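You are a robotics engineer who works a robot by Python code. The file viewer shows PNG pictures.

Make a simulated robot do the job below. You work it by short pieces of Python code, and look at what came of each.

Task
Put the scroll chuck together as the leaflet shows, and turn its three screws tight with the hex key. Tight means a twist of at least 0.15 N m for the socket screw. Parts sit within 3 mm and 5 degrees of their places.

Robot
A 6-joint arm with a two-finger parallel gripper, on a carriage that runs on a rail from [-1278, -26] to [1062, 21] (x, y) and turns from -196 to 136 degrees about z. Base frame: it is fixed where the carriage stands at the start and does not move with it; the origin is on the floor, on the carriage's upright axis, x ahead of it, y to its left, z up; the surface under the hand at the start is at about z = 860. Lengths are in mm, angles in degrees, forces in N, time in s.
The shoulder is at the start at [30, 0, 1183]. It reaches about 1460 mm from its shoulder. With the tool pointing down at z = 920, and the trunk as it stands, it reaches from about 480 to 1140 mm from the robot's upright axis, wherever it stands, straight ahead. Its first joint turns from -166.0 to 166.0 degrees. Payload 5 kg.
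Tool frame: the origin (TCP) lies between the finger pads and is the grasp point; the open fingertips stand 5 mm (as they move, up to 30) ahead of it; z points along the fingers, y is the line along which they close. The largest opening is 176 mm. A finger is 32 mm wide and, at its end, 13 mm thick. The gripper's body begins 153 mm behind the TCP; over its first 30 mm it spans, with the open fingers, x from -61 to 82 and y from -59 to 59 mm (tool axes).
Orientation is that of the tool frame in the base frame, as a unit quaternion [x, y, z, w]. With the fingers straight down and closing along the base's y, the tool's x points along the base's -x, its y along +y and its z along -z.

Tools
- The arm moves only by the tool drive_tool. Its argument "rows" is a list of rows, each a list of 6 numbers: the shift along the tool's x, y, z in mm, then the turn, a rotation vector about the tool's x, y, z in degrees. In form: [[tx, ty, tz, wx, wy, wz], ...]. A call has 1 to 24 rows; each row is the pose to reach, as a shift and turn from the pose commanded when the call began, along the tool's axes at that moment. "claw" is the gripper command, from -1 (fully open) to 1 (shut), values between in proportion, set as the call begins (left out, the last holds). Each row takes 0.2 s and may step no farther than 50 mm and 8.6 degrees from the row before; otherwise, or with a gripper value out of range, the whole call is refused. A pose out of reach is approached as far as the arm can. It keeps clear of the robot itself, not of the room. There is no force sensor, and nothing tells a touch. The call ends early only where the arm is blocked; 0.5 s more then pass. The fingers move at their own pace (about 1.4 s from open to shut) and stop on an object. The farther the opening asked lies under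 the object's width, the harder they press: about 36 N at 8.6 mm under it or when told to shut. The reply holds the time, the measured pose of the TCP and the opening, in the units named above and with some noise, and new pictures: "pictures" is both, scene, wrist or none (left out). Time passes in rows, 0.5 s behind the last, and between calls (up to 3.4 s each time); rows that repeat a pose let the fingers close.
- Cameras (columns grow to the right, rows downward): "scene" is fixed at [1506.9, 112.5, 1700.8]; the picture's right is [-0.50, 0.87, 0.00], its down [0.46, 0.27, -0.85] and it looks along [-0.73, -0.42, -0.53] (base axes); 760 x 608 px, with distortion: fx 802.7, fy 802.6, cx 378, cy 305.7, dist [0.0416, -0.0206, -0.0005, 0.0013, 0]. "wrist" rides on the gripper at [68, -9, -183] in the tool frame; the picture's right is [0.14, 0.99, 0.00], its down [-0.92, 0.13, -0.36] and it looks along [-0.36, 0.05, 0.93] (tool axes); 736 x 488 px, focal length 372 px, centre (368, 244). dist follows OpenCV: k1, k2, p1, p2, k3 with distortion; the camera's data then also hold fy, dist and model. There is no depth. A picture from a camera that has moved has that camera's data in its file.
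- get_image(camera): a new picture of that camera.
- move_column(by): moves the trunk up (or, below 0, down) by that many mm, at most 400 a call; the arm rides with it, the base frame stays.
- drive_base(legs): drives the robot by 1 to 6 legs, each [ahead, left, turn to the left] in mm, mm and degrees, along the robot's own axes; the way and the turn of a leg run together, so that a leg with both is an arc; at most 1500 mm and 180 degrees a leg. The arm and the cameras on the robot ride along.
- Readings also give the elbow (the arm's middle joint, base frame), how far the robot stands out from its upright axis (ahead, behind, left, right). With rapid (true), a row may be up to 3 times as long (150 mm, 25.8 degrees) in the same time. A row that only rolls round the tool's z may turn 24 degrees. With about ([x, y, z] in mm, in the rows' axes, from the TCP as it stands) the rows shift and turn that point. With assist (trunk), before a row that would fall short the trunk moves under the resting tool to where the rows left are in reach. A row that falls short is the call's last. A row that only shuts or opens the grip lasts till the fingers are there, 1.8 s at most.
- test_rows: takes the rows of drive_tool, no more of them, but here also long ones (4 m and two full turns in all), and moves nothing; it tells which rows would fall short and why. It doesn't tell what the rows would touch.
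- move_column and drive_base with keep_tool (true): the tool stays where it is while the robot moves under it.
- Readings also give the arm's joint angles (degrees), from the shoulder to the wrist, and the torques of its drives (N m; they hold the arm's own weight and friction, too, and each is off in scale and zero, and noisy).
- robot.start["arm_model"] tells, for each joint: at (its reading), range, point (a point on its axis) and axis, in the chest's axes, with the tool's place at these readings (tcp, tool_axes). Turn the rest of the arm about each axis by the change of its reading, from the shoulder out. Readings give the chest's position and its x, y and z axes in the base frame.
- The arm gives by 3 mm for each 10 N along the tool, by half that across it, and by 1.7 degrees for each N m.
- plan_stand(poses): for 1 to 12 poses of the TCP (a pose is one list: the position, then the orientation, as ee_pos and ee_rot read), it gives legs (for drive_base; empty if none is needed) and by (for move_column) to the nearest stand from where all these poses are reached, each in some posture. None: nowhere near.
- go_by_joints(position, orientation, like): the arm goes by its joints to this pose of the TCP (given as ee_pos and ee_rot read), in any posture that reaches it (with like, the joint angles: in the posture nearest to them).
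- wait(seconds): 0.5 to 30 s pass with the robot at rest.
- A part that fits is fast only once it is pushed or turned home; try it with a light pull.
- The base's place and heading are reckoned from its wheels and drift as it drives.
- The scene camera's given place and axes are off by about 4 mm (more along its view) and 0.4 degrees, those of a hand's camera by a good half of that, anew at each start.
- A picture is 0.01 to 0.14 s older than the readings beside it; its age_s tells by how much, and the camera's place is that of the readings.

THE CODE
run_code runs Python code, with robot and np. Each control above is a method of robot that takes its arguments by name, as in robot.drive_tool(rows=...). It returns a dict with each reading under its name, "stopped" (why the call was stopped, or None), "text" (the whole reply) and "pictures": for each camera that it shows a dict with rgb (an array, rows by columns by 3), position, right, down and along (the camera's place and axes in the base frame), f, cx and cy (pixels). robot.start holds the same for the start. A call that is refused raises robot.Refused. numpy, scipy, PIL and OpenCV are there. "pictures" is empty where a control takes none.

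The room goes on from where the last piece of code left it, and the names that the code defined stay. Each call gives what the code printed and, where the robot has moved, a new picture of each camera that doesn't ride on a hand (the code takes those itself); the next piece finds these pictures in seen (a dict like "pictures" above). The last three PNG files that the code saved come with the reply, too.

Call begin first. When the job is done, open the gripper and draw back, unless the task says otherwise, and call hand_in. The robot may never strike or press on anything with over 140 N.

Request:
begin()

```text
The code runs in /workdir/runs/start0.
clock: 0.0
ee_pos: [176.5, -630.7, 1223.4]
ee_rot: [-0.001, 1.0, 0.001, 0.0]
finger_gap: 176.0
joint angles: [76.8, 17.4, 0.0, 107.7, 0.0, 55.0, -76.8]
joint torques: [0.49, -52.09, 1.25, -20.07, -0.35, -0.05, -0.16]
elbow: [82.8, -230.1, 1791.1]
trunk travel left (down, up): [-150.0, 200.0]
robot x, y, heading: [-0.4, -2.1, -0.0]
stands out: [1295.0, 1510.0, 333.0, 751.0]
chest position: [-1.6, 0.2, 1184.1]
chest axes: [[1.0, 0.0, 0.0], [0.0, 1.0, 0.0], [0.0, 0.0, 1.0]]
at 0 s; pictures: scene
```

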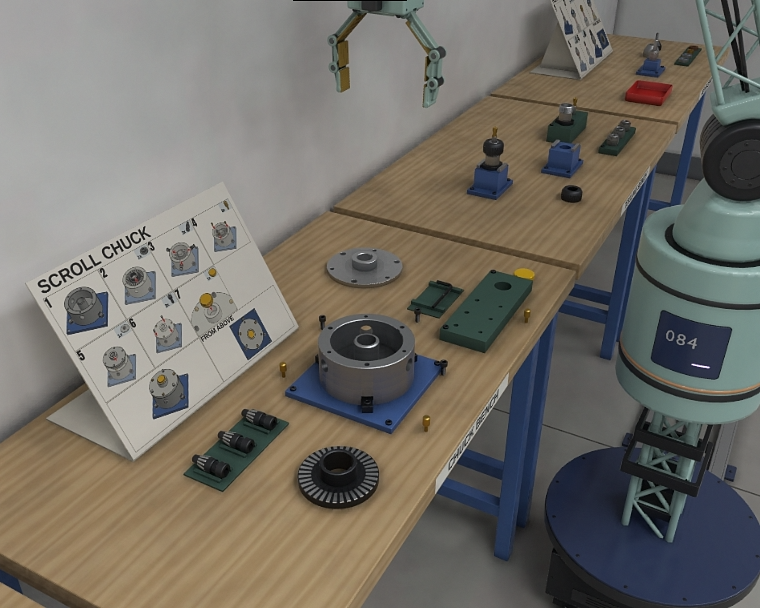

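```python
import json, pprint
for k,v in robot.start.items():
    if k!='pictures': print(k, v)
print(robot.start['pictures'].keys())
from PIL import Image
r=robot.get_image(camera='wrist')
print({k:v for k,v in r['pictures']['wrist'].items() if k!='rgb'})
Image.fromarray(r['pictures']['wrist']['rgb']).save('w.png')
r=robot.get_image(camera='scene')
s=r['pictures']['scene']
print({k:v for k,v in s.items() if k!='rgb'})
im=Image.fromarray(s['rgb'])
im.crop((20,170,310,470)).resize((1160,1200),Image.LANCZOS).save('a.png')
im.crop((260,230,560,520)).resize((1200,1160),Image.LANCZOS).save('b.png')
```

```text
stopped None
text clock: 0.0
ee_pos: [176.5, -630.7, 1223.4]
ee_rot: [-0.001, 1.0, 0.001, 0.0]
finger_gap: 176.0
joint angles: [76.8, 17.4, 0.0, 107.7, 0.0, 55.0, -76.8]
joint torques: [0.49, -52.09, 1.25, -20.07, -0.35, -0.05, -0.16]
elbow: [82.8, -230.1, 1791.1]
trunk travel left (down, up): [-150.0, 200.0]
robot x, y, heading: [-0.4, -2.1, -0.0]
stands out: [1295.0, 1510.0, 333.0, 751.0]
chest position: [-1.6, 0.2, 1184.1]
chest axes: [[1.0, 0.0, 0.0], [0.0, 1.0, 0.0], [0.0, 0.0, 1.0]]
clock 0.0
ee_pos [176.5, -630.7, 1223.4]
ee_rot [-0.001, 1.0, 0.001, 0.0]
finger_gap 176.0
joint angles [76.8, 17.4, 0.0, 107.7, 0.0, 55.0, -76.8]
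joint torques [0.49, -52.09, 1.25, -20.07, -0.35, -0.05, -0.16]
elbow [82.8, -230.1, 1791.1]
trunk travel left (down, up) [-150.0, 200.0]
robot x, y, heading [-0.4, -2.1, -0.0]
stands out [1295.0, 1510.0, 333.0, 751.0]
chest position [-1.6, 0.2, 1184.1]
chest axes [[1.0, 0.0, 0.0], [0.0, 1.0, 0.0], [0.0, 0.0, 1.0]]
arm_model {'at': [76.84, 17.38, 0.0, 107.66, -0.01, 54.96, -76.84], 'range': [[-164.0, 164.0], [-84.0, 118.0], [0.0, 0.0], [2.0, 147.0], [-164.0, 164.0], [-115.0, 115.0], [-172.0, 172.0]], 'point': [[30.0, 0.0, -178.0], [30.0, 0.0, 0.0], [43.3, -56.7, 186.0], [84.0, -230.8, 606.5], [117.9, -376.0, 556.9], [177.5, -631.0, 373.2], [177.5, -631.0, 303.2]], 'axis': [[0.0, 0.0, -1.0], [0.9737, 0.2277, 0.0], [0.0, 0.0, 0.0], [0.9737, 0.2277, 0.0], [0.1864, -0.7972, -0.5742], [0.9737, 0.2277, -0.0001], [-0.0001, 0.0, -1.0]], 'slides': [False, False, False, False, False, False, False], 'tcp': [177.5, -631.0, 40.2], 'tool_axes': [[-1.0, 0.0, 0.0001], [0.0, 1.0, 0.0], [-0.0001, 0.0, -1.0]]}
dict_keys(['scene', 'wrist'])
{'position': array([ 108.9, -640. , 1406.3]), 'right': array([-1.382e-01,  9.904e-01, -1.000e-04]), 'down': array([0.9229, 0.1288, 0.3627]), 'along': array([ 0.3593,  0.05  , -0.9319]), 'f': 371.9, 'cx': 368.0, 'cy': 244.0, 'age_s': 0.079}
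{'position': array([1506.9,  112.5, 1700.8]), 'right': array([-0.4982,  0.8671,  0.    ]), 'down': array([ 0.4616,  0.2652, -0.8465]), 'along': array([-0.734 , -0.4217, -0.5323]), 'f': 802.7, 'cx': 378.0, 'cy': 305.7, 'fy': 802.6, 'dist': array([ 0.0416, -0.0206, -0.0005,  0.0013,  0.    ]), 'model': 'radial', 'age_s': 0.096}
at 0 s; pictures: w.png, a.png, b.png
```

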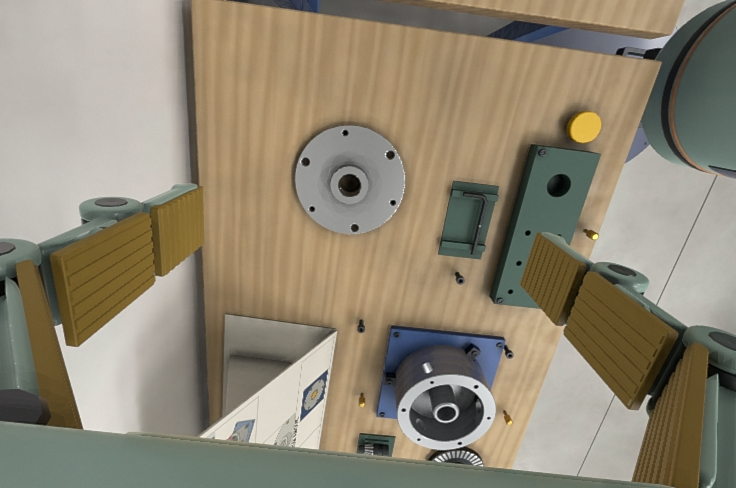

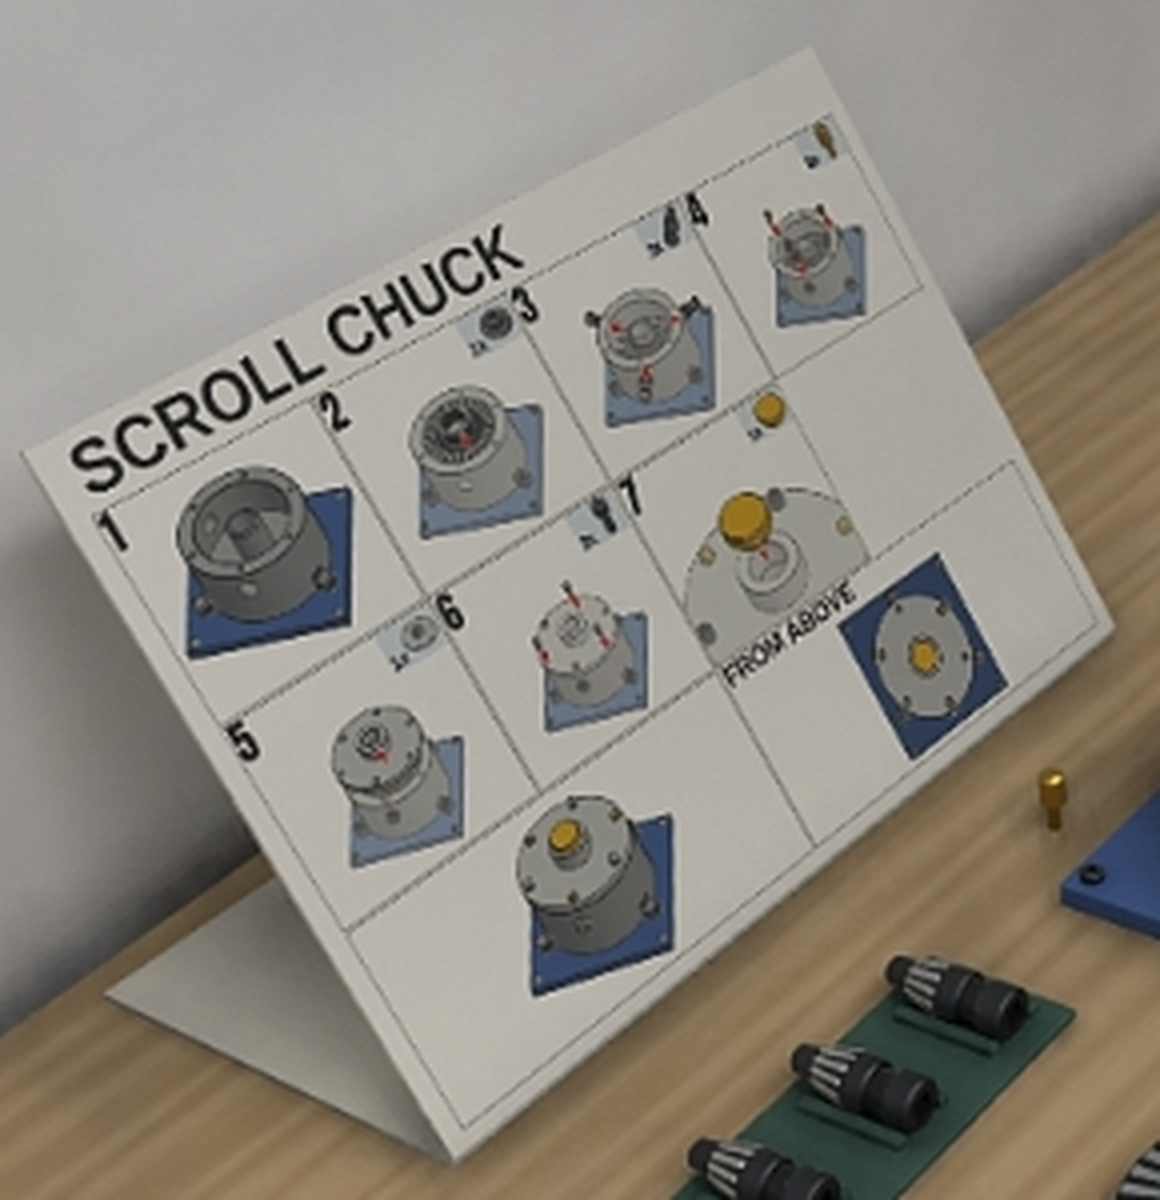

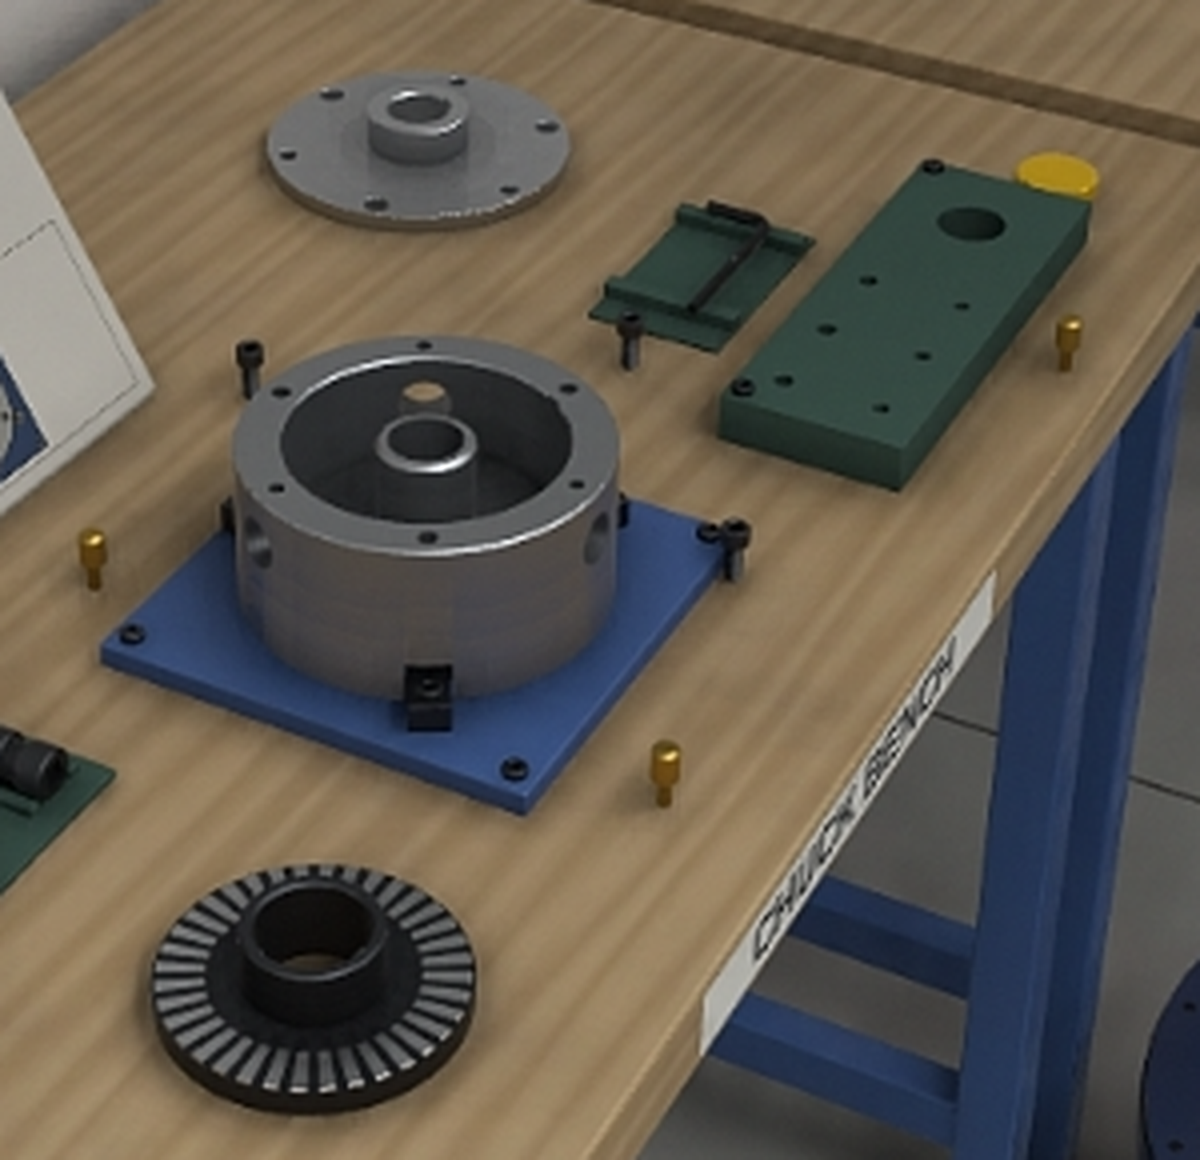

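```python
import cv2, time
from scipy.spatial.transform import Rotation as Rot
np.set_printoptions(precision=2, suppress=True, linewidth=160)
def camR(c): return np.array([c['right'],c['down'],c['along']],float).T
def ray(c,u,v):
    if 'dist' in c:
        K=np.array([[c['f'],0,c['cx']],[0,c.get('fy',c['f']),c['cy']],[0,0,1]])
        p=cv2.undistortPoints(np.array([[[u,v]]],float),K,np.array(c['dist']))[0,0]
    else: p=((u-c['cx'])/c['f'],(v-c['cy'])/c['f'])
    d=camR(c)@np.array([p[0],p[1],1.]); return d/np.linalg.norm(d)
def onz(c,u,v,z):
    d=ray(c,u,v); p=np.array(c['position'],float); return p+d*(z-p[2])/d[2]
def proj(c,P):
    P=np.atleast_2d(np.array(P,float)); q=(P-np.array(c['position']))@camR(c)
    x=q[:,0]/q[:,2]; y=q[:,1]/q[:,2]
    if 'dist' in c:
        k1,k2,p1,p2,k3=c['dist']; r2=x*x+y*y; s=1+k1*r2+k2*r2*r2+k3*r2**3
        x,y=x*s+2*p1*x*y+p2*(r2+2*x*x), y*s+p1*(r2+2*y*y)+2*p2*x*y
    return np.c_[c['cx']+c['f']*x, c['cy']+c.get('fy',c['f'])*y]
def tri(obs):
    A=np.zeros((3,3));b=np.zeros(3)
    for c,u,v in obs:
        d=ray(c,u,v);M=np.eye(3)-np.outer(d,d);A+=M;b+=M@np.array(c['position'])
    P=np.linalg.solve(A,b)
    return P,[ (proj(c,P)[0]-[u,v]).round(1) for c,u,v in obs]
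S0=s
W0=robot.get_image(camera='wrist')['pictures']['wrist']
for n,(u,v,z) in dict(cover=(364,267,865),body=(366,339,960),scroll=(338,476,875),pin1=(283,377,860),pin2=(426,431,860),pin3=(527,322,860),s1=(322,329,860),s2=(417,322,860),s3=(444,375,860),cap=(524,274,880),pi1=(259,420,875),pi2=(236,442,875),pi3=(211,465,875),key=(443,295,875),lfL=(134,459,860),lfR=(298,327,860)).items():
    print(n,onz(S0,u,v,z))
print(tri([(S0,366,339),(W0,446,411)]))
print(tri([(S0,364,257),(W0,349,183)]))
print(tri([(S0,524,273),(W0,584,126)]))
print(tri([(S0,298,327),(W0,336,329)]))
```

```text
cover [ 235.63 -652.08  865.  ]
body [ 583.35 -440.61  960.  ]
scroll [ 797.45 -361.76  875.  ]
pin1 [ 629.3  -580.58  860.  ]
pin2 [ 631.37 -303.37  860.  ]
pin3 [ 256.86 -278.78  860.  ]
s1 [ 471.39 -603.92  860.  ]
s2 [ 361.09 -460.08  860.  ]
s3 [ 485.88 -342.51  860.  ]
cap [ 120.75 -339.53  880.  ]
pi1 [ 754.72 -535.78  875.  ]
pi2 [ 813.19 -535.02  875.  ]
pi3 [ 870.78 -535.49  875.  ]
key [ 269.89 -450.26  875.  ]
lfL [ 906.38 -656.16  860.  ]
lfR [ 488.27 -646.93  860.  ]
(array([ 559.95, -451.65,  941.96]), [array([1.6, 0.1]), array([-1.5,  0.5])])
(array([ 224.19, -654.61,  882.48]), [array([1.7, 0.2]), array([-2.3,  0.9])])
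(array([ 102.75, -344.04,  872.92]), [array([ 0.8, -0.4]), array([-1.4,  0.5])])
(array([ 486.08, -645.79,  858.31]), [array([1.2, 0.3]), array([-1.3,  0.6])])
at 0 s; pictures: none, as the robot has not moved
```

```python
class St: pass
G=St()
def upd(r):
    G.r=r; G.p=np.array(r['ee_pos'],float); G.R=Rot.from_quat(r['ee_rot']).as_matrix(); G.gap=r['finger_gap']; G.q=np.array(r['joint angles']); G.tq=np.array(r['joint torques'])
    return r
def Rd(yaw,pitch=0,roll=0):
    a=np.radians(yaw); x=np.array([np.cos(a),np.sin(a),0]); z=np.array([0,0,-1.]); y=np.cross(z,x)
    return np.c_[x,y,z]@Rot.from_euler('y',pitch,degrees=True).as_matrix()@Rot.from_euler('x',roll,degrees=True).as_matrix()
upd(robot.start); G.cp=np.array([176.5,-630.7,1223.4]); G.cR=Rd(180)
def rel(p,R):
    return list(G.cR.T@(np.array(p,float)-G.cp))+list(np.degrees(Rot.from_matrix(G.cR.T@R).as_rotvec()))
def send(poses,claw=None,**kw):
    for i in range(0,len(poses),24):
        ch=poses[i:i+24]
        rows=[[float(x) for x in rel(p,R)] for p,R in ch]
        a=dict(rows=rows,**kw)
        if claw is not None and i==0: a['claw']=float(claw)
        r=upd(robot.drive_tool(**a))
        if r['stopped']:
            print('STOPPED',r['stopped'],r['text']); G.cp=G.p.copy(); G.cR=G.R.copy(); return False
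        G.cp=np.array(ch[-1][0],float); G.cR=ch[-1][1].copy()
    return True
def interp(p0,R0,p1,R1,v=35,w=7,ease=True):
    p1=np.array(p1,float); rv=Rot.from_matrix(R0.T@R1).as_rotvec()
    n=max(np.linalg.norm(p1-p0)/v,np.degrees(np.linalg.norm(rv))/w)
    if ease and n>2.5:
        m=int(np.ceil(n-1)); wts=np.array([.5]+[1]*m+[.5])
    else: wts=np.ones(max(1,int(np.ceil(n))))
    ts=np.cumsum(wts)/wts.sum()
    return [(p0+(p1-p0)*t,R0@Rot.from_rotvec(rv*t).as_matrix()) for t in ts]
def goto(p=None,R=None,v=35,w=7,claw=None,hold=0):
    p=G.cp if p is None else np.array(p,float); R=G.cR if R is None else R
    ps=interp(G.cp,G.cR,p,R,v,w); ps+= [ps[-1]]*hold
    return send(ps,claw)
def test(p,R):
    ps=interp(G.cp,G.cR,p,R,150,25,False)
    return robot.test_rows(rows=[[float(x) for x in rel(a,b)] for a,b in ps])['text']
def state():
    e=np.degrees(Rot.from_matrix(G.R@G.cR.T).as_rotvec())
    print('p',G.p,'dp',G.p-G.cp,'dR',e,'gap',G.gap,'q',G.q,'tq',G.tq,'t',G.r['clock'])
def wimg(name=None,scale=2,crop=None):
    r=robot.get_image(camera='wrist'); c=r['pictures']['wrist']
    if 'ee_pos' in r: upd(r)
    c['tp']=G.p.copy(); c['tR']=G.R.copy(); c['cp']=G.cp.copy(); c['cR']=G.cR.copy(); c['gap']=G.gap
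    if name: show(c,name,scale,crop)
    return c
def simg(name=None,scale=2,crop=None):
    c=robot.get_image(camera='scene')['pictures']['scene']
    if name: show(c,name,scale,crop)
    return c
def show(c,name,scale=2,crop=None,gamma=1):
    a=c['rgb']
    if gamma!=1: a=(255*(a/255.)**gamma).astype(np.uint8)
    im=Image.fromarray(a)
    if crop: im=im.crop(tuple(int(x) for x in crop))
    im.resize((int(im.width*scale),int(im.height*scale)),Image.BICUBIC).save(name)
r=robot.get_image(camera='wrist'); print(r.keys(), r['text'])
for u,v in [(26,282),(222,182)]:
    d=ray(S0,u,v);p=S0['position']
    x=906 if u<100 else 488
    print(p+d*(x-p[0])/d[0])
R1=Rd(90,-25); print(R1)
print(test([700,-500,1150],R1))
```

```text
dict_keys(['stopped', 'text', 'taken', 'pictures']) taken
[ 906.   -802.75 1125.62]
[ 488.   -794.75 1122.34]
[[ 0.    1.   -0.  ]
 [ 0.91 -0.   -0.42]
 [-0.42  0.   -0.91]]
every row is in reach
at 0 s; pictures: scene
```

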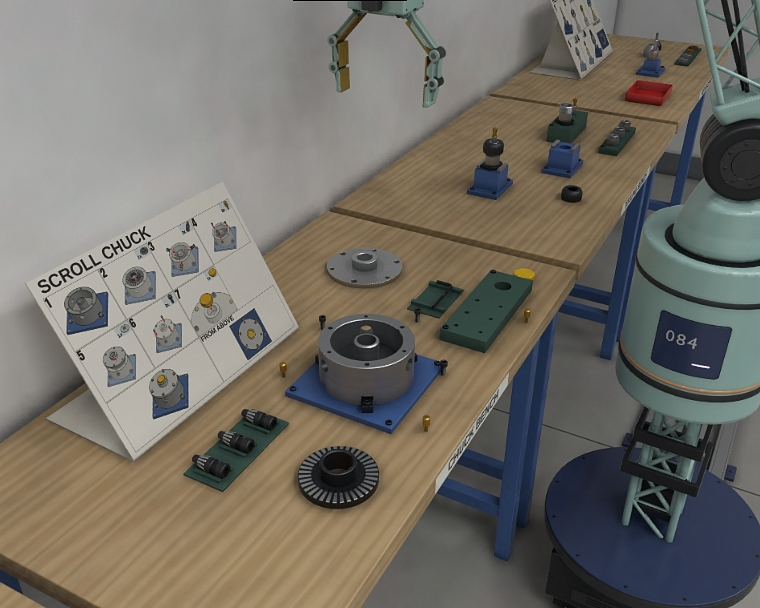

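```python
goto([400,-550,1230],Rd(130,0)); 
goto([700,-560,1200],Rd(82,-30)); state()
goto([700,-610,1090]); state()
L0=wimg(); 
Image.fromarray(L0['rgb']).rotate(180).resize((1472,976),Image.BICUBIC).save('w.png')
```

```text
p [ 703.  -560.9 1200.8] dp [ 3.  -0.9  0.8] dR [ 0.11  0.19 -0.03] gap 176.0 q [ 29.6  32.1   0.   91.1 -36.5  51.4  90.4] tq [  0.73 -71.87   1.13 -21.68  -1.41   0.16  -0.1 ] t 4.9
p [ 701.4 -610.3 1088.4] dp [ 1.4 -0.3 -1.6] dR [0.1  0.08 0.17] gap 176.0 q [ 32.7  39.1   0.   92.8 -41.9  42.7  95.2] tq [  0.44 -78.25   1.07 -18.98  -1.35   0.11  -0.15] t 6.5
at 6 s; pictures: scene, w.png
```

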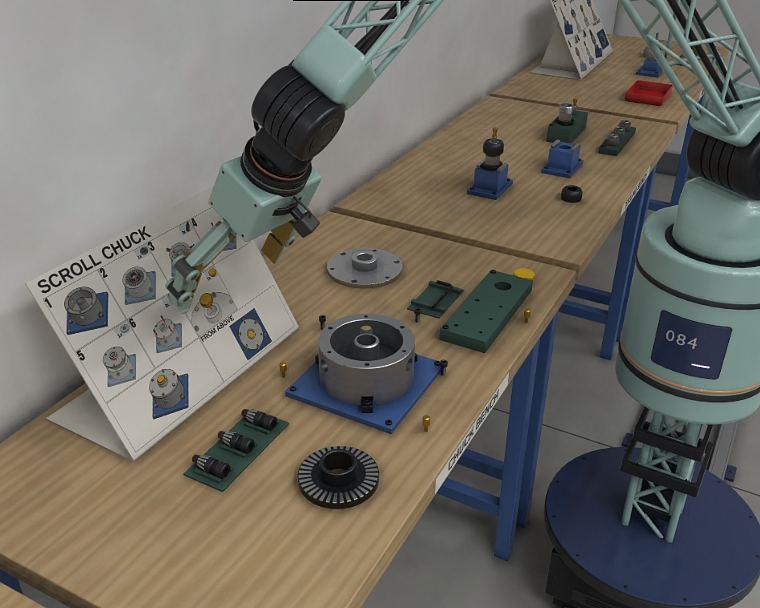

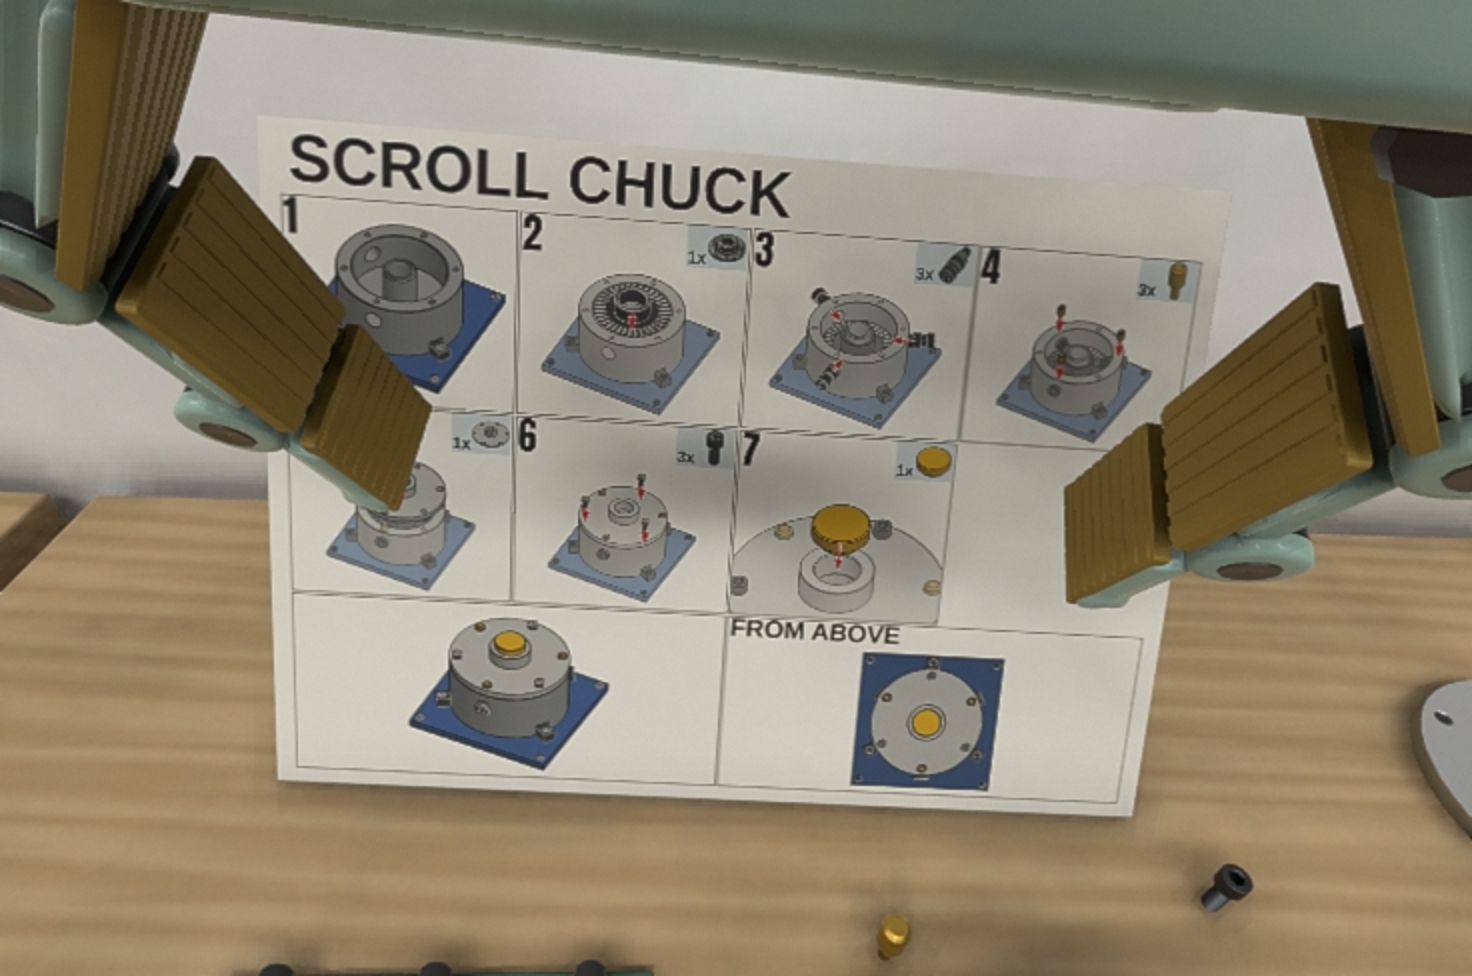

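```python
def wavg(n=4):
    cs=[wimg() for i in range(n)]
    c=dict(cs[-1]); c['rgb']=np.mean([x['rgb'].astype(float) for x in cs],0).round().astype(np.uint8)
    for k in ['position','right','down','along']: c[k]=np.mean([x[k] for x in cs],0)
    c['all']=np.array([x['position'] for x in cs])
    return c
goto([640,-680,1085],Rd(88,-36),v=20); state()
L1=wavg(); print(L1['all'])
Image.fromarray(L1['rgb']).rotate(180).crop((170,60,580,400)).resize((1435,1190),Image.LANCZOS).save('a.png')
goto([790,-680,1085],v=25); state()
L2=wavg()
Image.fromarray(L2['rgb']).rotate(180).crop((170,60,580,400)).resize((1435,1190),Image.LANCZOS).save('b.png')
```

```text
p [ 641.4 -680.2 1083.5] dp [ 1.4 -0.2 -1.5] dR [ 0.25 -0.25  0.2 ] gap 176.0 q [ 38.2  37.7   0.   99.8 -58.3  33.4 101.1] tq [  0.01 -75.49   1.33 -19.14  -1.03   0.29  -0.33] t 7.9
[[ 635.6 -517.9 1191.9]
 [ 635.6 -517.9 1191.9]
 [ 635.6 -517.9 1191.9]
 [ 635.6 -517.9 1191.9]]
p [ 792.2 -678.3 1084.4] dp [ 2.2  1.7 -0.6] dR [ 0.08  0.19 -0.02] gap 176.0 q [ 32.2  46.6   0.   79.7 -46.8  44.3  91.7] tq [  0.58 -88.31   1.51 -21.17  -1.38   0.14  -0.27] t 9.8
at 10 s; pictures: scene, a.png, b.png
```

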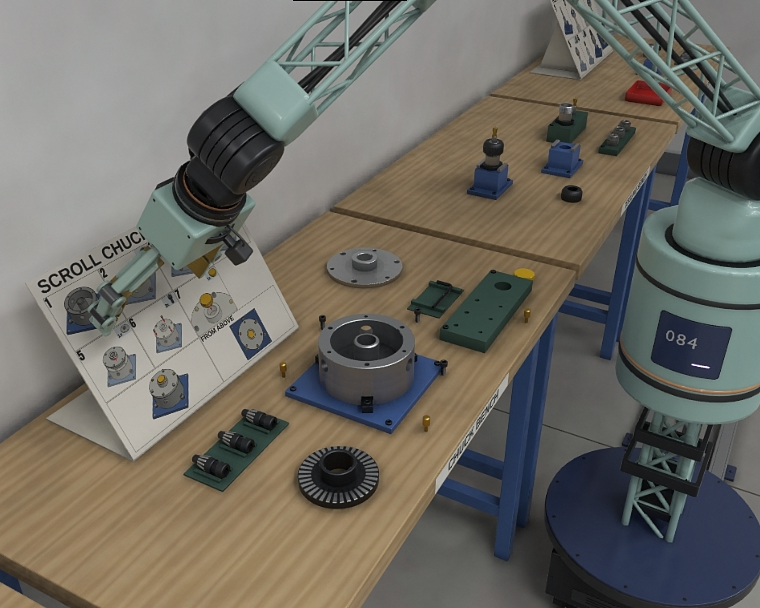

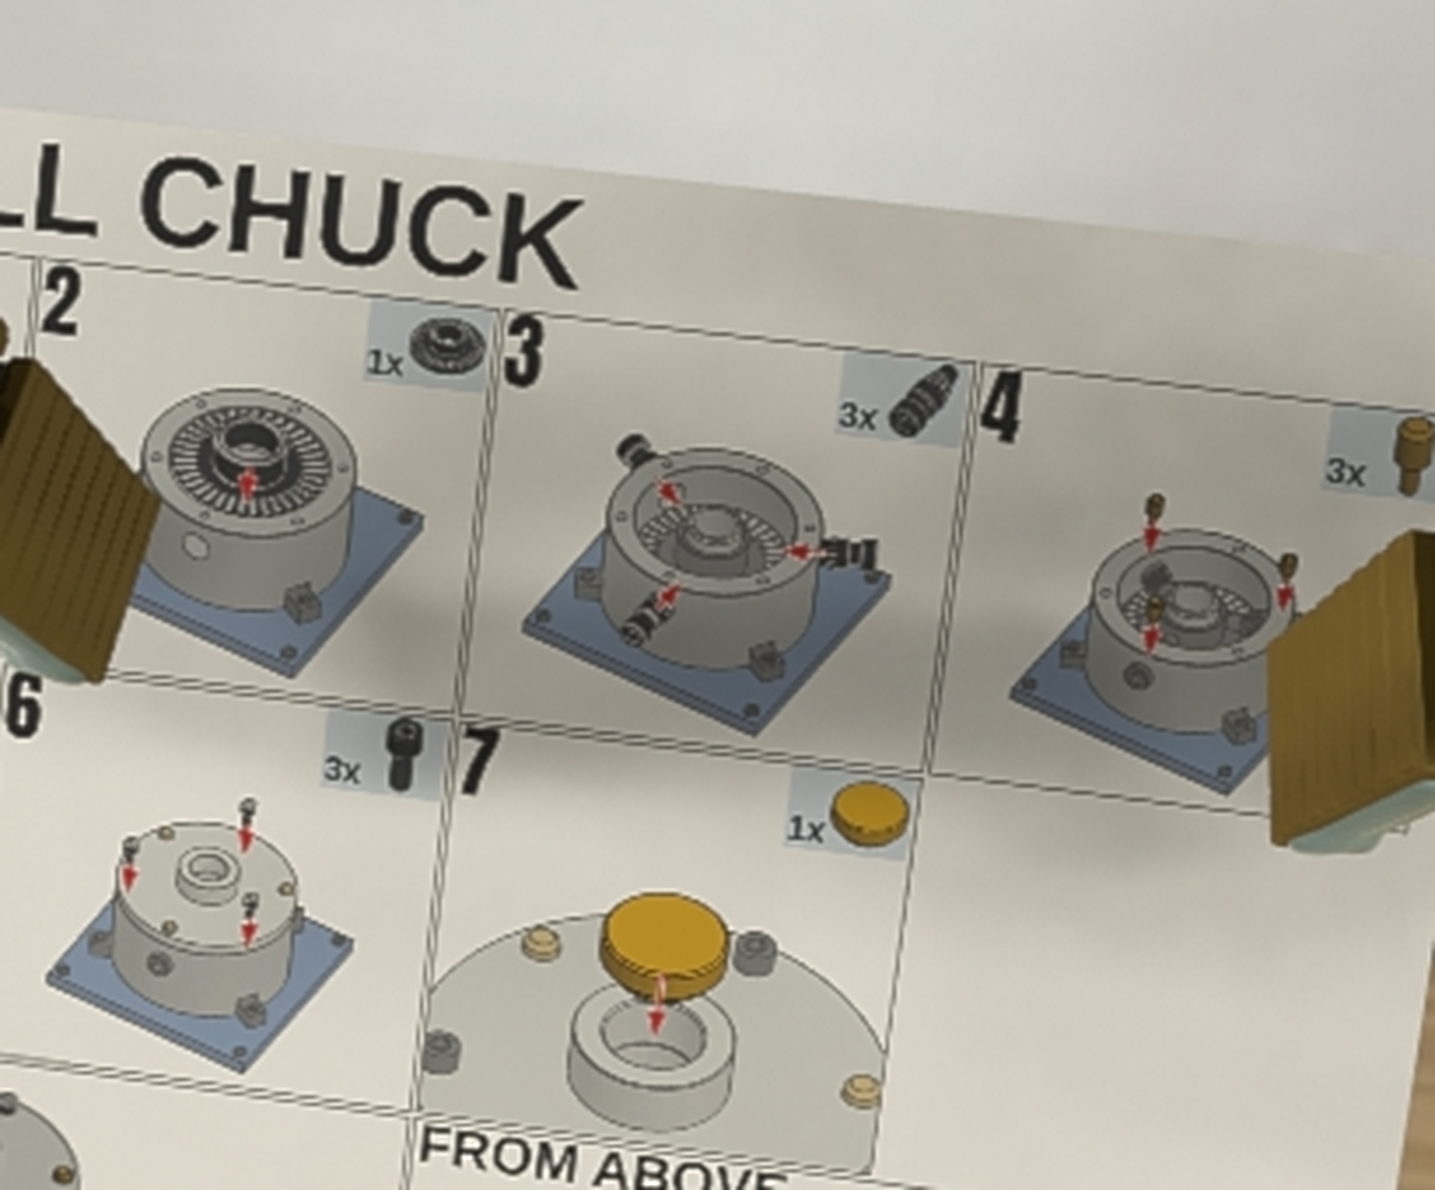

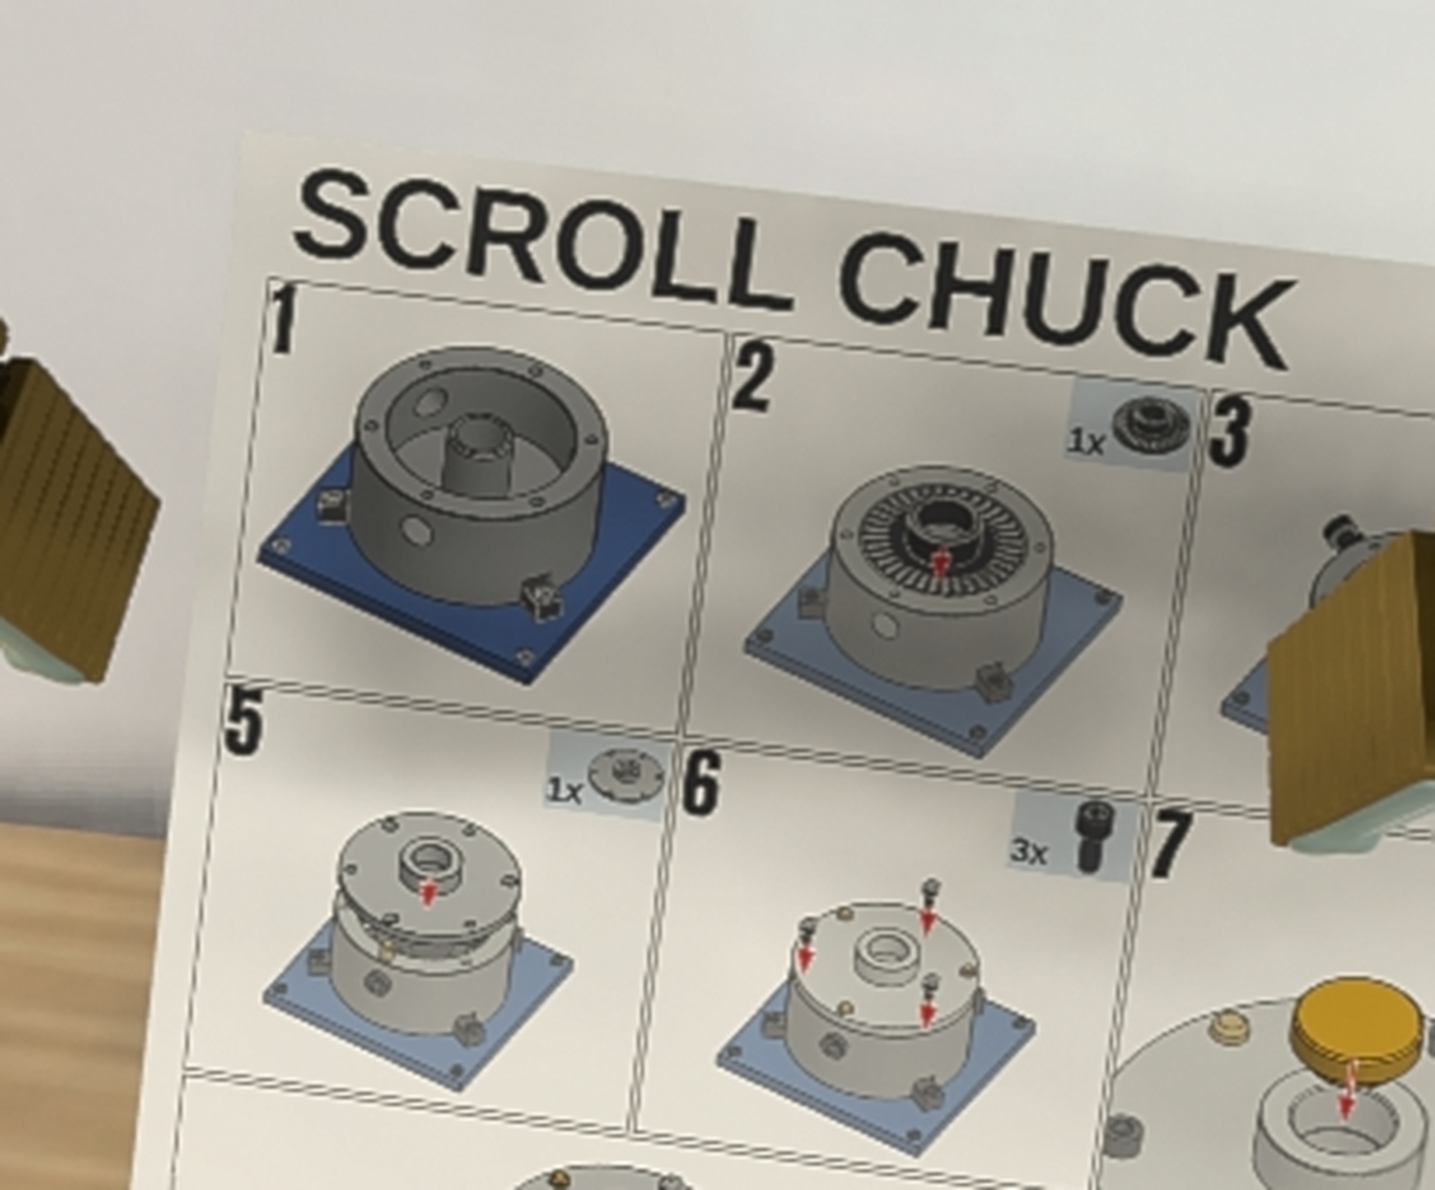

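```python
goto([700,-540,1150],Rd(90,-15)); goto([560,-450,1080],Rd(90,0)); state()
P=[];E=[];cs=[]
for i in range(12):
    upd(robot.wait(seconds=0.5)); P.append(G.p-G.cp); E.append(np.degrees(Rot.from_matrix(G.R@G.cR.T).as_rotvec())); 
    c=wimg(); cs.append(c)
    print(P[-1],E[-1],G.q,G.tq,G.r['clock'],G.r['chest position'],c['position'], G.R.T@(c['position']-G.p))
print(np.mean(P,0),np.std(P,0),np.mean(E,0),np.std(E,0))
show(c,'w.png')
for a in cs[1:]:
    print(np.array(cv2.phaseCorrelate(cs[0]['rgb'][20:220,200:520,1].astype(float),a['rgb'][20:220,200:520,1].astype(float))[0]),end=' ')
print(G.r['ee_rot'],G.r['ee_pos'])
```

```text
p [ 561.1 -448.3 1079. ] dp [ 1.1  1.7 -1. ] dR [-0.16 -0.32  0.24] gap 176.0 q [ 40.1  28.4   0.  110.    0.2  41.5  49.6] tq [  0.37 -62.09   1.47 -17.5   -0.45  -0.05  -0.1 ] t 13.5
[ 1.1  1.5 -1.1] [-0.   -0.16  0.24] [ 40.1  28.4   0.  109.9   0.2  41.6  49.6] [  0.47 -63.03   0.81 -17.44  -0.44  -0.04  -0.12] 14.0 [-1.6, 0.2, 1184.1] [ 553.1 -381.9 1261.4] [  66.63   -7.2  -182.52]
[ 1.2  1.5 -1. ] [-0.   -0.16  0.24] [ 40.1  28.4   0.  109.9   0.2  41.6  49.6] [  0.43 -63.52   1.17 -17.27  -0.35  -0.04  -0.05] 14.5 [-1.6, 0.2, 1184.1] [ 553.1 -381.9 1261.4] [  66.63   -7.3  -182.42]
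[ 1.2  1.5 -1. ] [-0.   -0.16  0.24] [ 40.1  28.4   0.  109.9   0.2  41.6  49.6] [  0.8  -63.59   1.44 -16.95  -0.43   0.02  -0.07] 15.0 [-1.6, 0.2, 1184.1] [ 553.1 -381.9 1261.4] [  66.63   -7.3  -182.42]
[ 1.2  1.5 -1. ] [-0.08 -0.24  0.24] [ 40.1  28.4   0.  109.9   0.2  41.6  49.6] [  0.4  -63.29   1.1  -17.25  -0.43  -0.03  -0.08] 15.6 [-1.6, 0.2, 1184.1] [ 553.1 -381.9 1261.4] [  66.37   -7.04 -182.53]
[ 1.2  1.5 -1. ] [-0.   -0.16  0.24] [ 40.1  28.4   0.  109.9   0.2  41.6  49.6] [  0.27 -63.72   1.67 -17.26  -0.42  -0.08  -0.09] 16.1 [-1.6, 0.2, 1184.1] [ 553.1 -381.9 1261.4] [  66.63   -7.3  -182.42]
[ 1.2  1.5 -1. ] [-0.   -0.16  0.24] [ 40.1  28.4   0.  109.9   0.2  41.6  49.6] [  0.51 -63.65   1.21 -17.59  -0.34  -0.08  -0.08] 16.6 [-1.6, 0.2, 1184.1] [ 553.1 -381.9 1261.4] [  66.63   -7.3  -182.42]
[ 1.2  1.5 -1. ] [-0.   -0.16  0.24] [ 40.1  28.4   0.  109.9   0.2  41.6  49.6] [  0.32 -63.34   1.32 -17.32  -0.37  -0.06  -0.1 ] 17.1 [-1.6, 0.2, 1184.1] [ 553.1 -381.9 1261.4] [  66.63   -7.3  -182.42]
[ 1.2  1.5 -1. ] [-0.   -0.16  0.24] [ 40.1  28.4   0.  109.9   0.2  41.6  49.6] [  0.74 -63.67   1.22 -17.23  -0.34  -0.03  -0.16] 17.6 [-1.6, 0.2, 1184.1] [ 553.1 -381.9 1261.4] [  66.63   -7.3  -182.42]
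[ 1.2  1.5 -1. ] [-0.   -0.16  0.24] [ 40.1  28.4   0.  109.9   0.2  41.6  49.6] [  0.48 -63.4    1.06 -17.45  -0.35   0.02  -0.1 ] 18.1 [-1.6, 0.2, 1184.1] [ 553.1 -381.9 1261.4] [  66.63   -7.3  -182.42]
[ 1.2  1.5 -1. ] [-0.   -0.16  0.24] [ 40.1  28.4   0.  109.9   0.2  41.6  49.6] [  0.56 -63.22   1.14 -16.96  -0.49   0.01  -0.11] 18.6 [-1.6, 0.2, 1184.1] [ 553.1 -381.9 1261.4] [  66.63   -7.3  -182.42]
[ 1.2  1.5 -1. ] [-0.   -0.16  0.24] [ 40.1  28.4   0.  109.9   0.2  41.6  49.6] [  0.63 -63.07   1.55 -17.71  -0.42  -0.02  -0.13] 19.1 [-1.6, 0.2, 1184.1] [ 553.1 -381.9 1261.4] [  66.63   -7.3  -182.42]
[ 1.2  1.5 -1. ] [-0.   -0.16  0.24] [ 40.1  28.4   0.  109.9   0.2  41.6  49.6] [  0.34 -63.53   1.62 -17.23  -0.37   0.03  -0.13] 19.6 [-1.6, 0.2, 1184.1] [ 553.1 -381.9 1261.4] [  66.63   -7.3  -182.42]
[ 1.19  1.5  -1.01] [0.03 0.   0.03] [-0.01 -0.17  0.24] [0.02 0.02 0.  ]
[-0.04 -0.08] [ 0.   -0.11] [-0.03 -0.13] [-0.02 -0.08] [-0.03 -0.09] [-0.02 -0.09] [-0.01 -0.12] [-0.01 -0.12] [-0.02 -0.08] [-0.03 -0.09] [-0.03 -0.12] [0.706, 0.709, 0.001, 0.001] [561.2, -448.5, 1079.0]
at 20 s; pictures: scene, w.png
```

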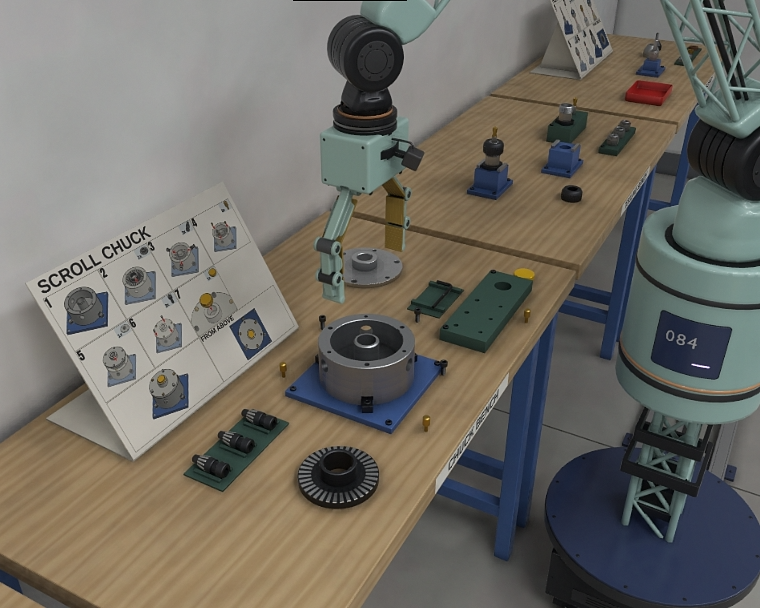

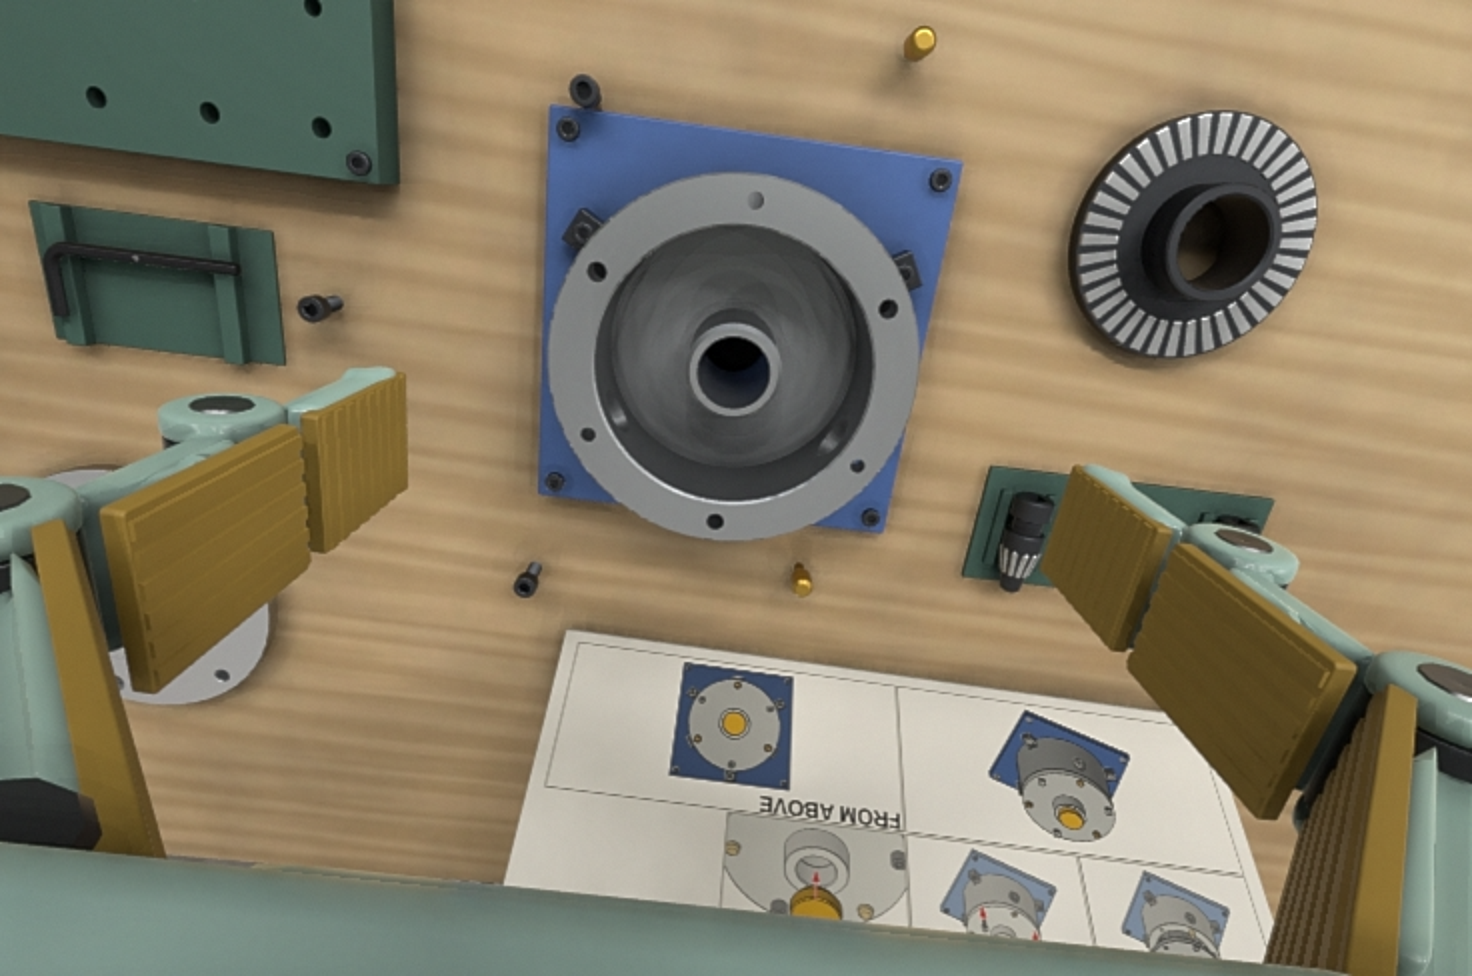

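```python
np.set_printoptions(precision=4)
R0=Rot.from_quat(robot.start['ee_rot']).as_matrix()
print((R0.T@camR(W0)).T, R0.T@(W0['position']-np.array(robot.start['ee_pos'])))
for c in [L0,L1,L2,cs[-1]]:
    print((c['tR'].T@camR(c)).T, c['tR'].T@(c['position']-c['tp']), 'in cam axes',camR(c).T@(c['position']-c['tp']))
print(camR(W0).T@(W0['position']-np.array(robot.start['ee_pos'])))
np.set_printoptions(precision=2)
```

```text
[[ 0.1362  0.9907  0.0021]
 [-0.9232  0.1277 -0.3624]
 [-0.3594  0.0474  0.932 ]] [  67.6181   -8.799  -182.9181]
[[ 0.14    0.9902 -0.0037]
 [-0.923   0.1291 -0.3625]
 [-0.3585  0.0542  0.932 ]] [  68.2425  -10.7117 -183.332 ] in cam axes [  -0.3852    2.0878 -195.9127]
[[ 0.1387  0.9903 -0.0005]
 [-0.922   0.1289 -0.3648]
 [-0.3613  0.0511  0.931 ]] [  68.1836  -10.4322 -182.6682] in cam axes [  -0.7799    2.4261 -195.2371]
[[ 0.1375  0.9905 -0.0002]
 [-0.9232  0.1281 -0.3625]
 [-0.359   0.0501  0.9319]] [  68.3698  -10.8887 -181.6257] in cam axes [  -1.3378    1.3278 -194.3558]
[[ 0.1365  0.9907  0.0008]
 [-0.9236  0.1276 -0.3614]
 [-0.3581  0.0486  0.9323]] [  66.6327   -7.3019 -182.4218] in cam axes [   1.7156    3.4568 -194.2971]
[   0.1133    2.7519 -195.1982]
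at 20 s; pictures: none, as the robot has not moved
```

```python
import pickle
def snap(settle=0.5):
    if settle: upd(robot.wait(seconds=settle))
    c=wavg(3); c['q']=G.q.copy(); c['base']=G.r['robot x, y, heading']; c['chest']=G.r['chest position']; return c
CAL=[]
B=np.array([560,-452,942.])
plan=[(90,0,0,[0,0,80]),(90,20,0,[0,20,60]),(90,-15,0,[0,-10,70]),(45,0,0,[0,0,70]),(0,0,0,[0,0,70]),(0,15,0,[30,0,80]),(60,0,15,[0,0,90]),(135,0,0,[0,0,70]),(180,0,0,[0,0,70]),(180,20,0,[0,0,60]),(180,-15,0,[0,0,80]),(225,0,0,[0,0,70]),(270,0,0,[0,0,70]),(270,20,0,[0,0,70]),(270,-20,0,[0,0,90]),(225,0,-15,[0,0,100]),(180,0,0,[0,0,180]),(180,0,0,[-80,0,120]),(180,0,0,[0,60,120]),(180,0,0,[0,-60,120])]
for y,pt,ro,d in plan:
    goto(B+d,Rd(y,pt,ro)); c=snap(); CAL.append(c)
    print(y,pt,ro,d,'dp',G.p-G.cp,'cam in tool',c['tR'].T@(c['position']-c['tp']),'cam-cmd',c['cR'].T@(c['position']-c['cp']),G.q)
def sheet(cs,name,cols=4,sc=0.5,crop=None):
    ims=[Image.fromarray(c['rgb'] if isinstance(c,dict) else c) for c in cs]
    if crop: ims=[i.crop(crop) for i in ims]
    w,h=int(ims[0].width*sc),int(ims[0].height*sc); rows=(len(ims)+cols-1)//cols
    o=Image.new('RGB',(w*cols,h*rows))
    for i,im in enumerate(ims): o.paste(im.resize((w,h),Image.BICUBIC),((i%cols)*w,(i//cols)*h))
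    o.save(name)
sheet(CAL,'a.png')
```

```text
90 0 0 [0, 0, 80] dp [ 1.4  0.4 -1.3] cam in tool [  67.43   -9.49 -182.83] cam-cmd [  67.8   -8.8 -181.5] [ 40.5  32.2   0.  111.8   0.2  35.9  49.2]
90 20 0 [0, 20, 60] dp [1.1 0.8 0.8] cam in tool [  67.94  -10.37 -182.03] cam-cmd [  69.08   -9.   -182.48] [ 45.8  38.6   0.  104.1  17.4  53.2  31.8]
90 -15 0 [0, -10, 70] dp [0.4 0.8 0.6] cam in tool [  67.79   -9.86 -181.72] cam-cmd [  68.51   -9.7  -182.45] [ 35.4  30.9   0.  118.7 -30.5  24.4  81.9]
45 0 0 [0, 0, 70] dp [-0.5 -0.7 -1.3] cam in tool [  68.5    -8.08 -181.91] cam-cmd [  67.18   -7.78 -180.8 ] [ 40.5  33.    0.  112.    0.2  35.2  94.3]
0 0 0 [0, 0, 70] dp [2.2 1.5 0.6] cam in tool [  66.85   -9.2  -182.  ] cam-cmd [  68.3  -10.1 -182.9] [ 40.4  32.9   0.  112.1   0.4  35.1 139.2]
0 15 0 [30, 0, 80] dp [ 1.2 -1.2 -0.1] cam in tool [  66.96  -10.59 -183.04] cam-cmd [  68.66   -9.1  -182.45] [ 43.6  30.6   0.  117.4  26.9  23.5 112.3]
60 0 15 [0, 0, 90] dp [-0.4  0.6 -0.8] cam in tool [  66.6    -9.45 -183.34] cam-cmd [  67.95   -9.54 -182.03] [ 39.2  37.5   0.  100.2  -3.1  57.1  82.9]
135 0 0 [0, 0, 70] dp [ 1.5  0.5 -0.7] cam in tool [  67.11   -9.96 -183.37] cam-cmd [  66.47   -9.33 -182.6 ] [ 40.5  33.    0.  111.9   0.3  35.1   4.2]
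180 0 0 [0, 0, 70] dp [0.5 0.7 0.6] cam in tool [  67.58  -10.77 -182.22] cam-cmd [  67.1  -10.3 -182.8] [ 40.5  32.9   0.  112.    0.3  35.2 -40.7]
180 20 0 [0, 0, 60] dp [0.6 0.1 0.3] cam in tool [  65.69   -9.3  -182.4 ] cam-cmd [  65.1    -8.5  -182.97] [ 34.9  40.3   0.  100.2 -13.7  56.9 -25.8]
180 -15 0 [0, 0, 80] dp [ 0.1 -1.3 -0.2] cam in tool [  67.6   -10.52 -182.79] cam-cmd [  67.32  -12.   -182.65] [ 45.6  29.4   0.  120.1  29.   22.4 -71.8]
225 0 0 [0, 0, 70] dp [0.4 0.6 0.2] cam in tool [  69.06   -9.65 -183.45] cam-cmd [  68.17   -9.9  -183.7 ] [ 40.4  32.8   0.  112.    0.   35.2 -85.3]
270 0 0 [0, 0, 70] dp [ 0.4 -0.5  0.1] cam in tool [  67.13   -9.62 -181.65] cam-cmd [  67.4  -10.6 -181.8] [  40.3   32.9    0.   112.    -0.2   35.1 -130.1]
270 20 0 [0, 0, 70] dp [1.  0.1 1.1] cam in tool [  66.71  -11.25 -181.1 ] cam-cmd [  67.42  -12.2  -182.02] [ 32.5  30.6   0.  121.4 -45.7  23.6 -81. ]
270 -20 0 [0, 0, 90] dp [ 0.6 -1.   1.6] cam in tool [  67.71   -9.33 -181.87] cam-cmd [  68.18   -9.6  -183.7 ] [  46.9   37.7    0.   101.1   16.3   57.2 -147.9]
225 0 -15 [0, 0, 100] dp [ 1.1 -0.4 -0.1] cam in tool [  69.     -8.68 -181.86] cam-cmd [  68.09  -10.27 -182.16] [ 40.9  37.1   0.   99.5   1.2  58.5 -86.8]
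180 0 0 [0, 0, 180] dp [ 0.1 -1.7  0.6] cam in tool [  68.75   -8.46 -181.24] cam-cmd [  69.   -10.3 -181.7] [ 40.6  25.9   0.  107.7   0.1  46.2 -40.9]
180 0 0 [-80, 0, 120] dp [-0.4 -1.4  1.3] cam in tool [  67.92   -8.86 -182.96] cam-cmd [  69.   -10.3 -184. ] [ 45.3  25.7   0.  118.    0.2  36.1 -45.7]
180 0 0 [0, 60, 120] dp [ 1.9 -2.  -2.1] cam in tool [  68.67   -9.29 -184.22] cam-cmd [  67.1  -11.2 -182. ] [ 36.6  27.3   0.  115.2   0.1  37.3 -36.9]
180 0 0 [0, -60, 120] dp [ 0.8 -0.5  1. ] cam in tool [  67.78  -10.34 -182.4 ] cam-cmd [  67.   -10.7 -183.4] [ 44.   32.2   0.  104.7   0.   43.1 -43.9]
at 64 s; pictures: scene, a.png
```

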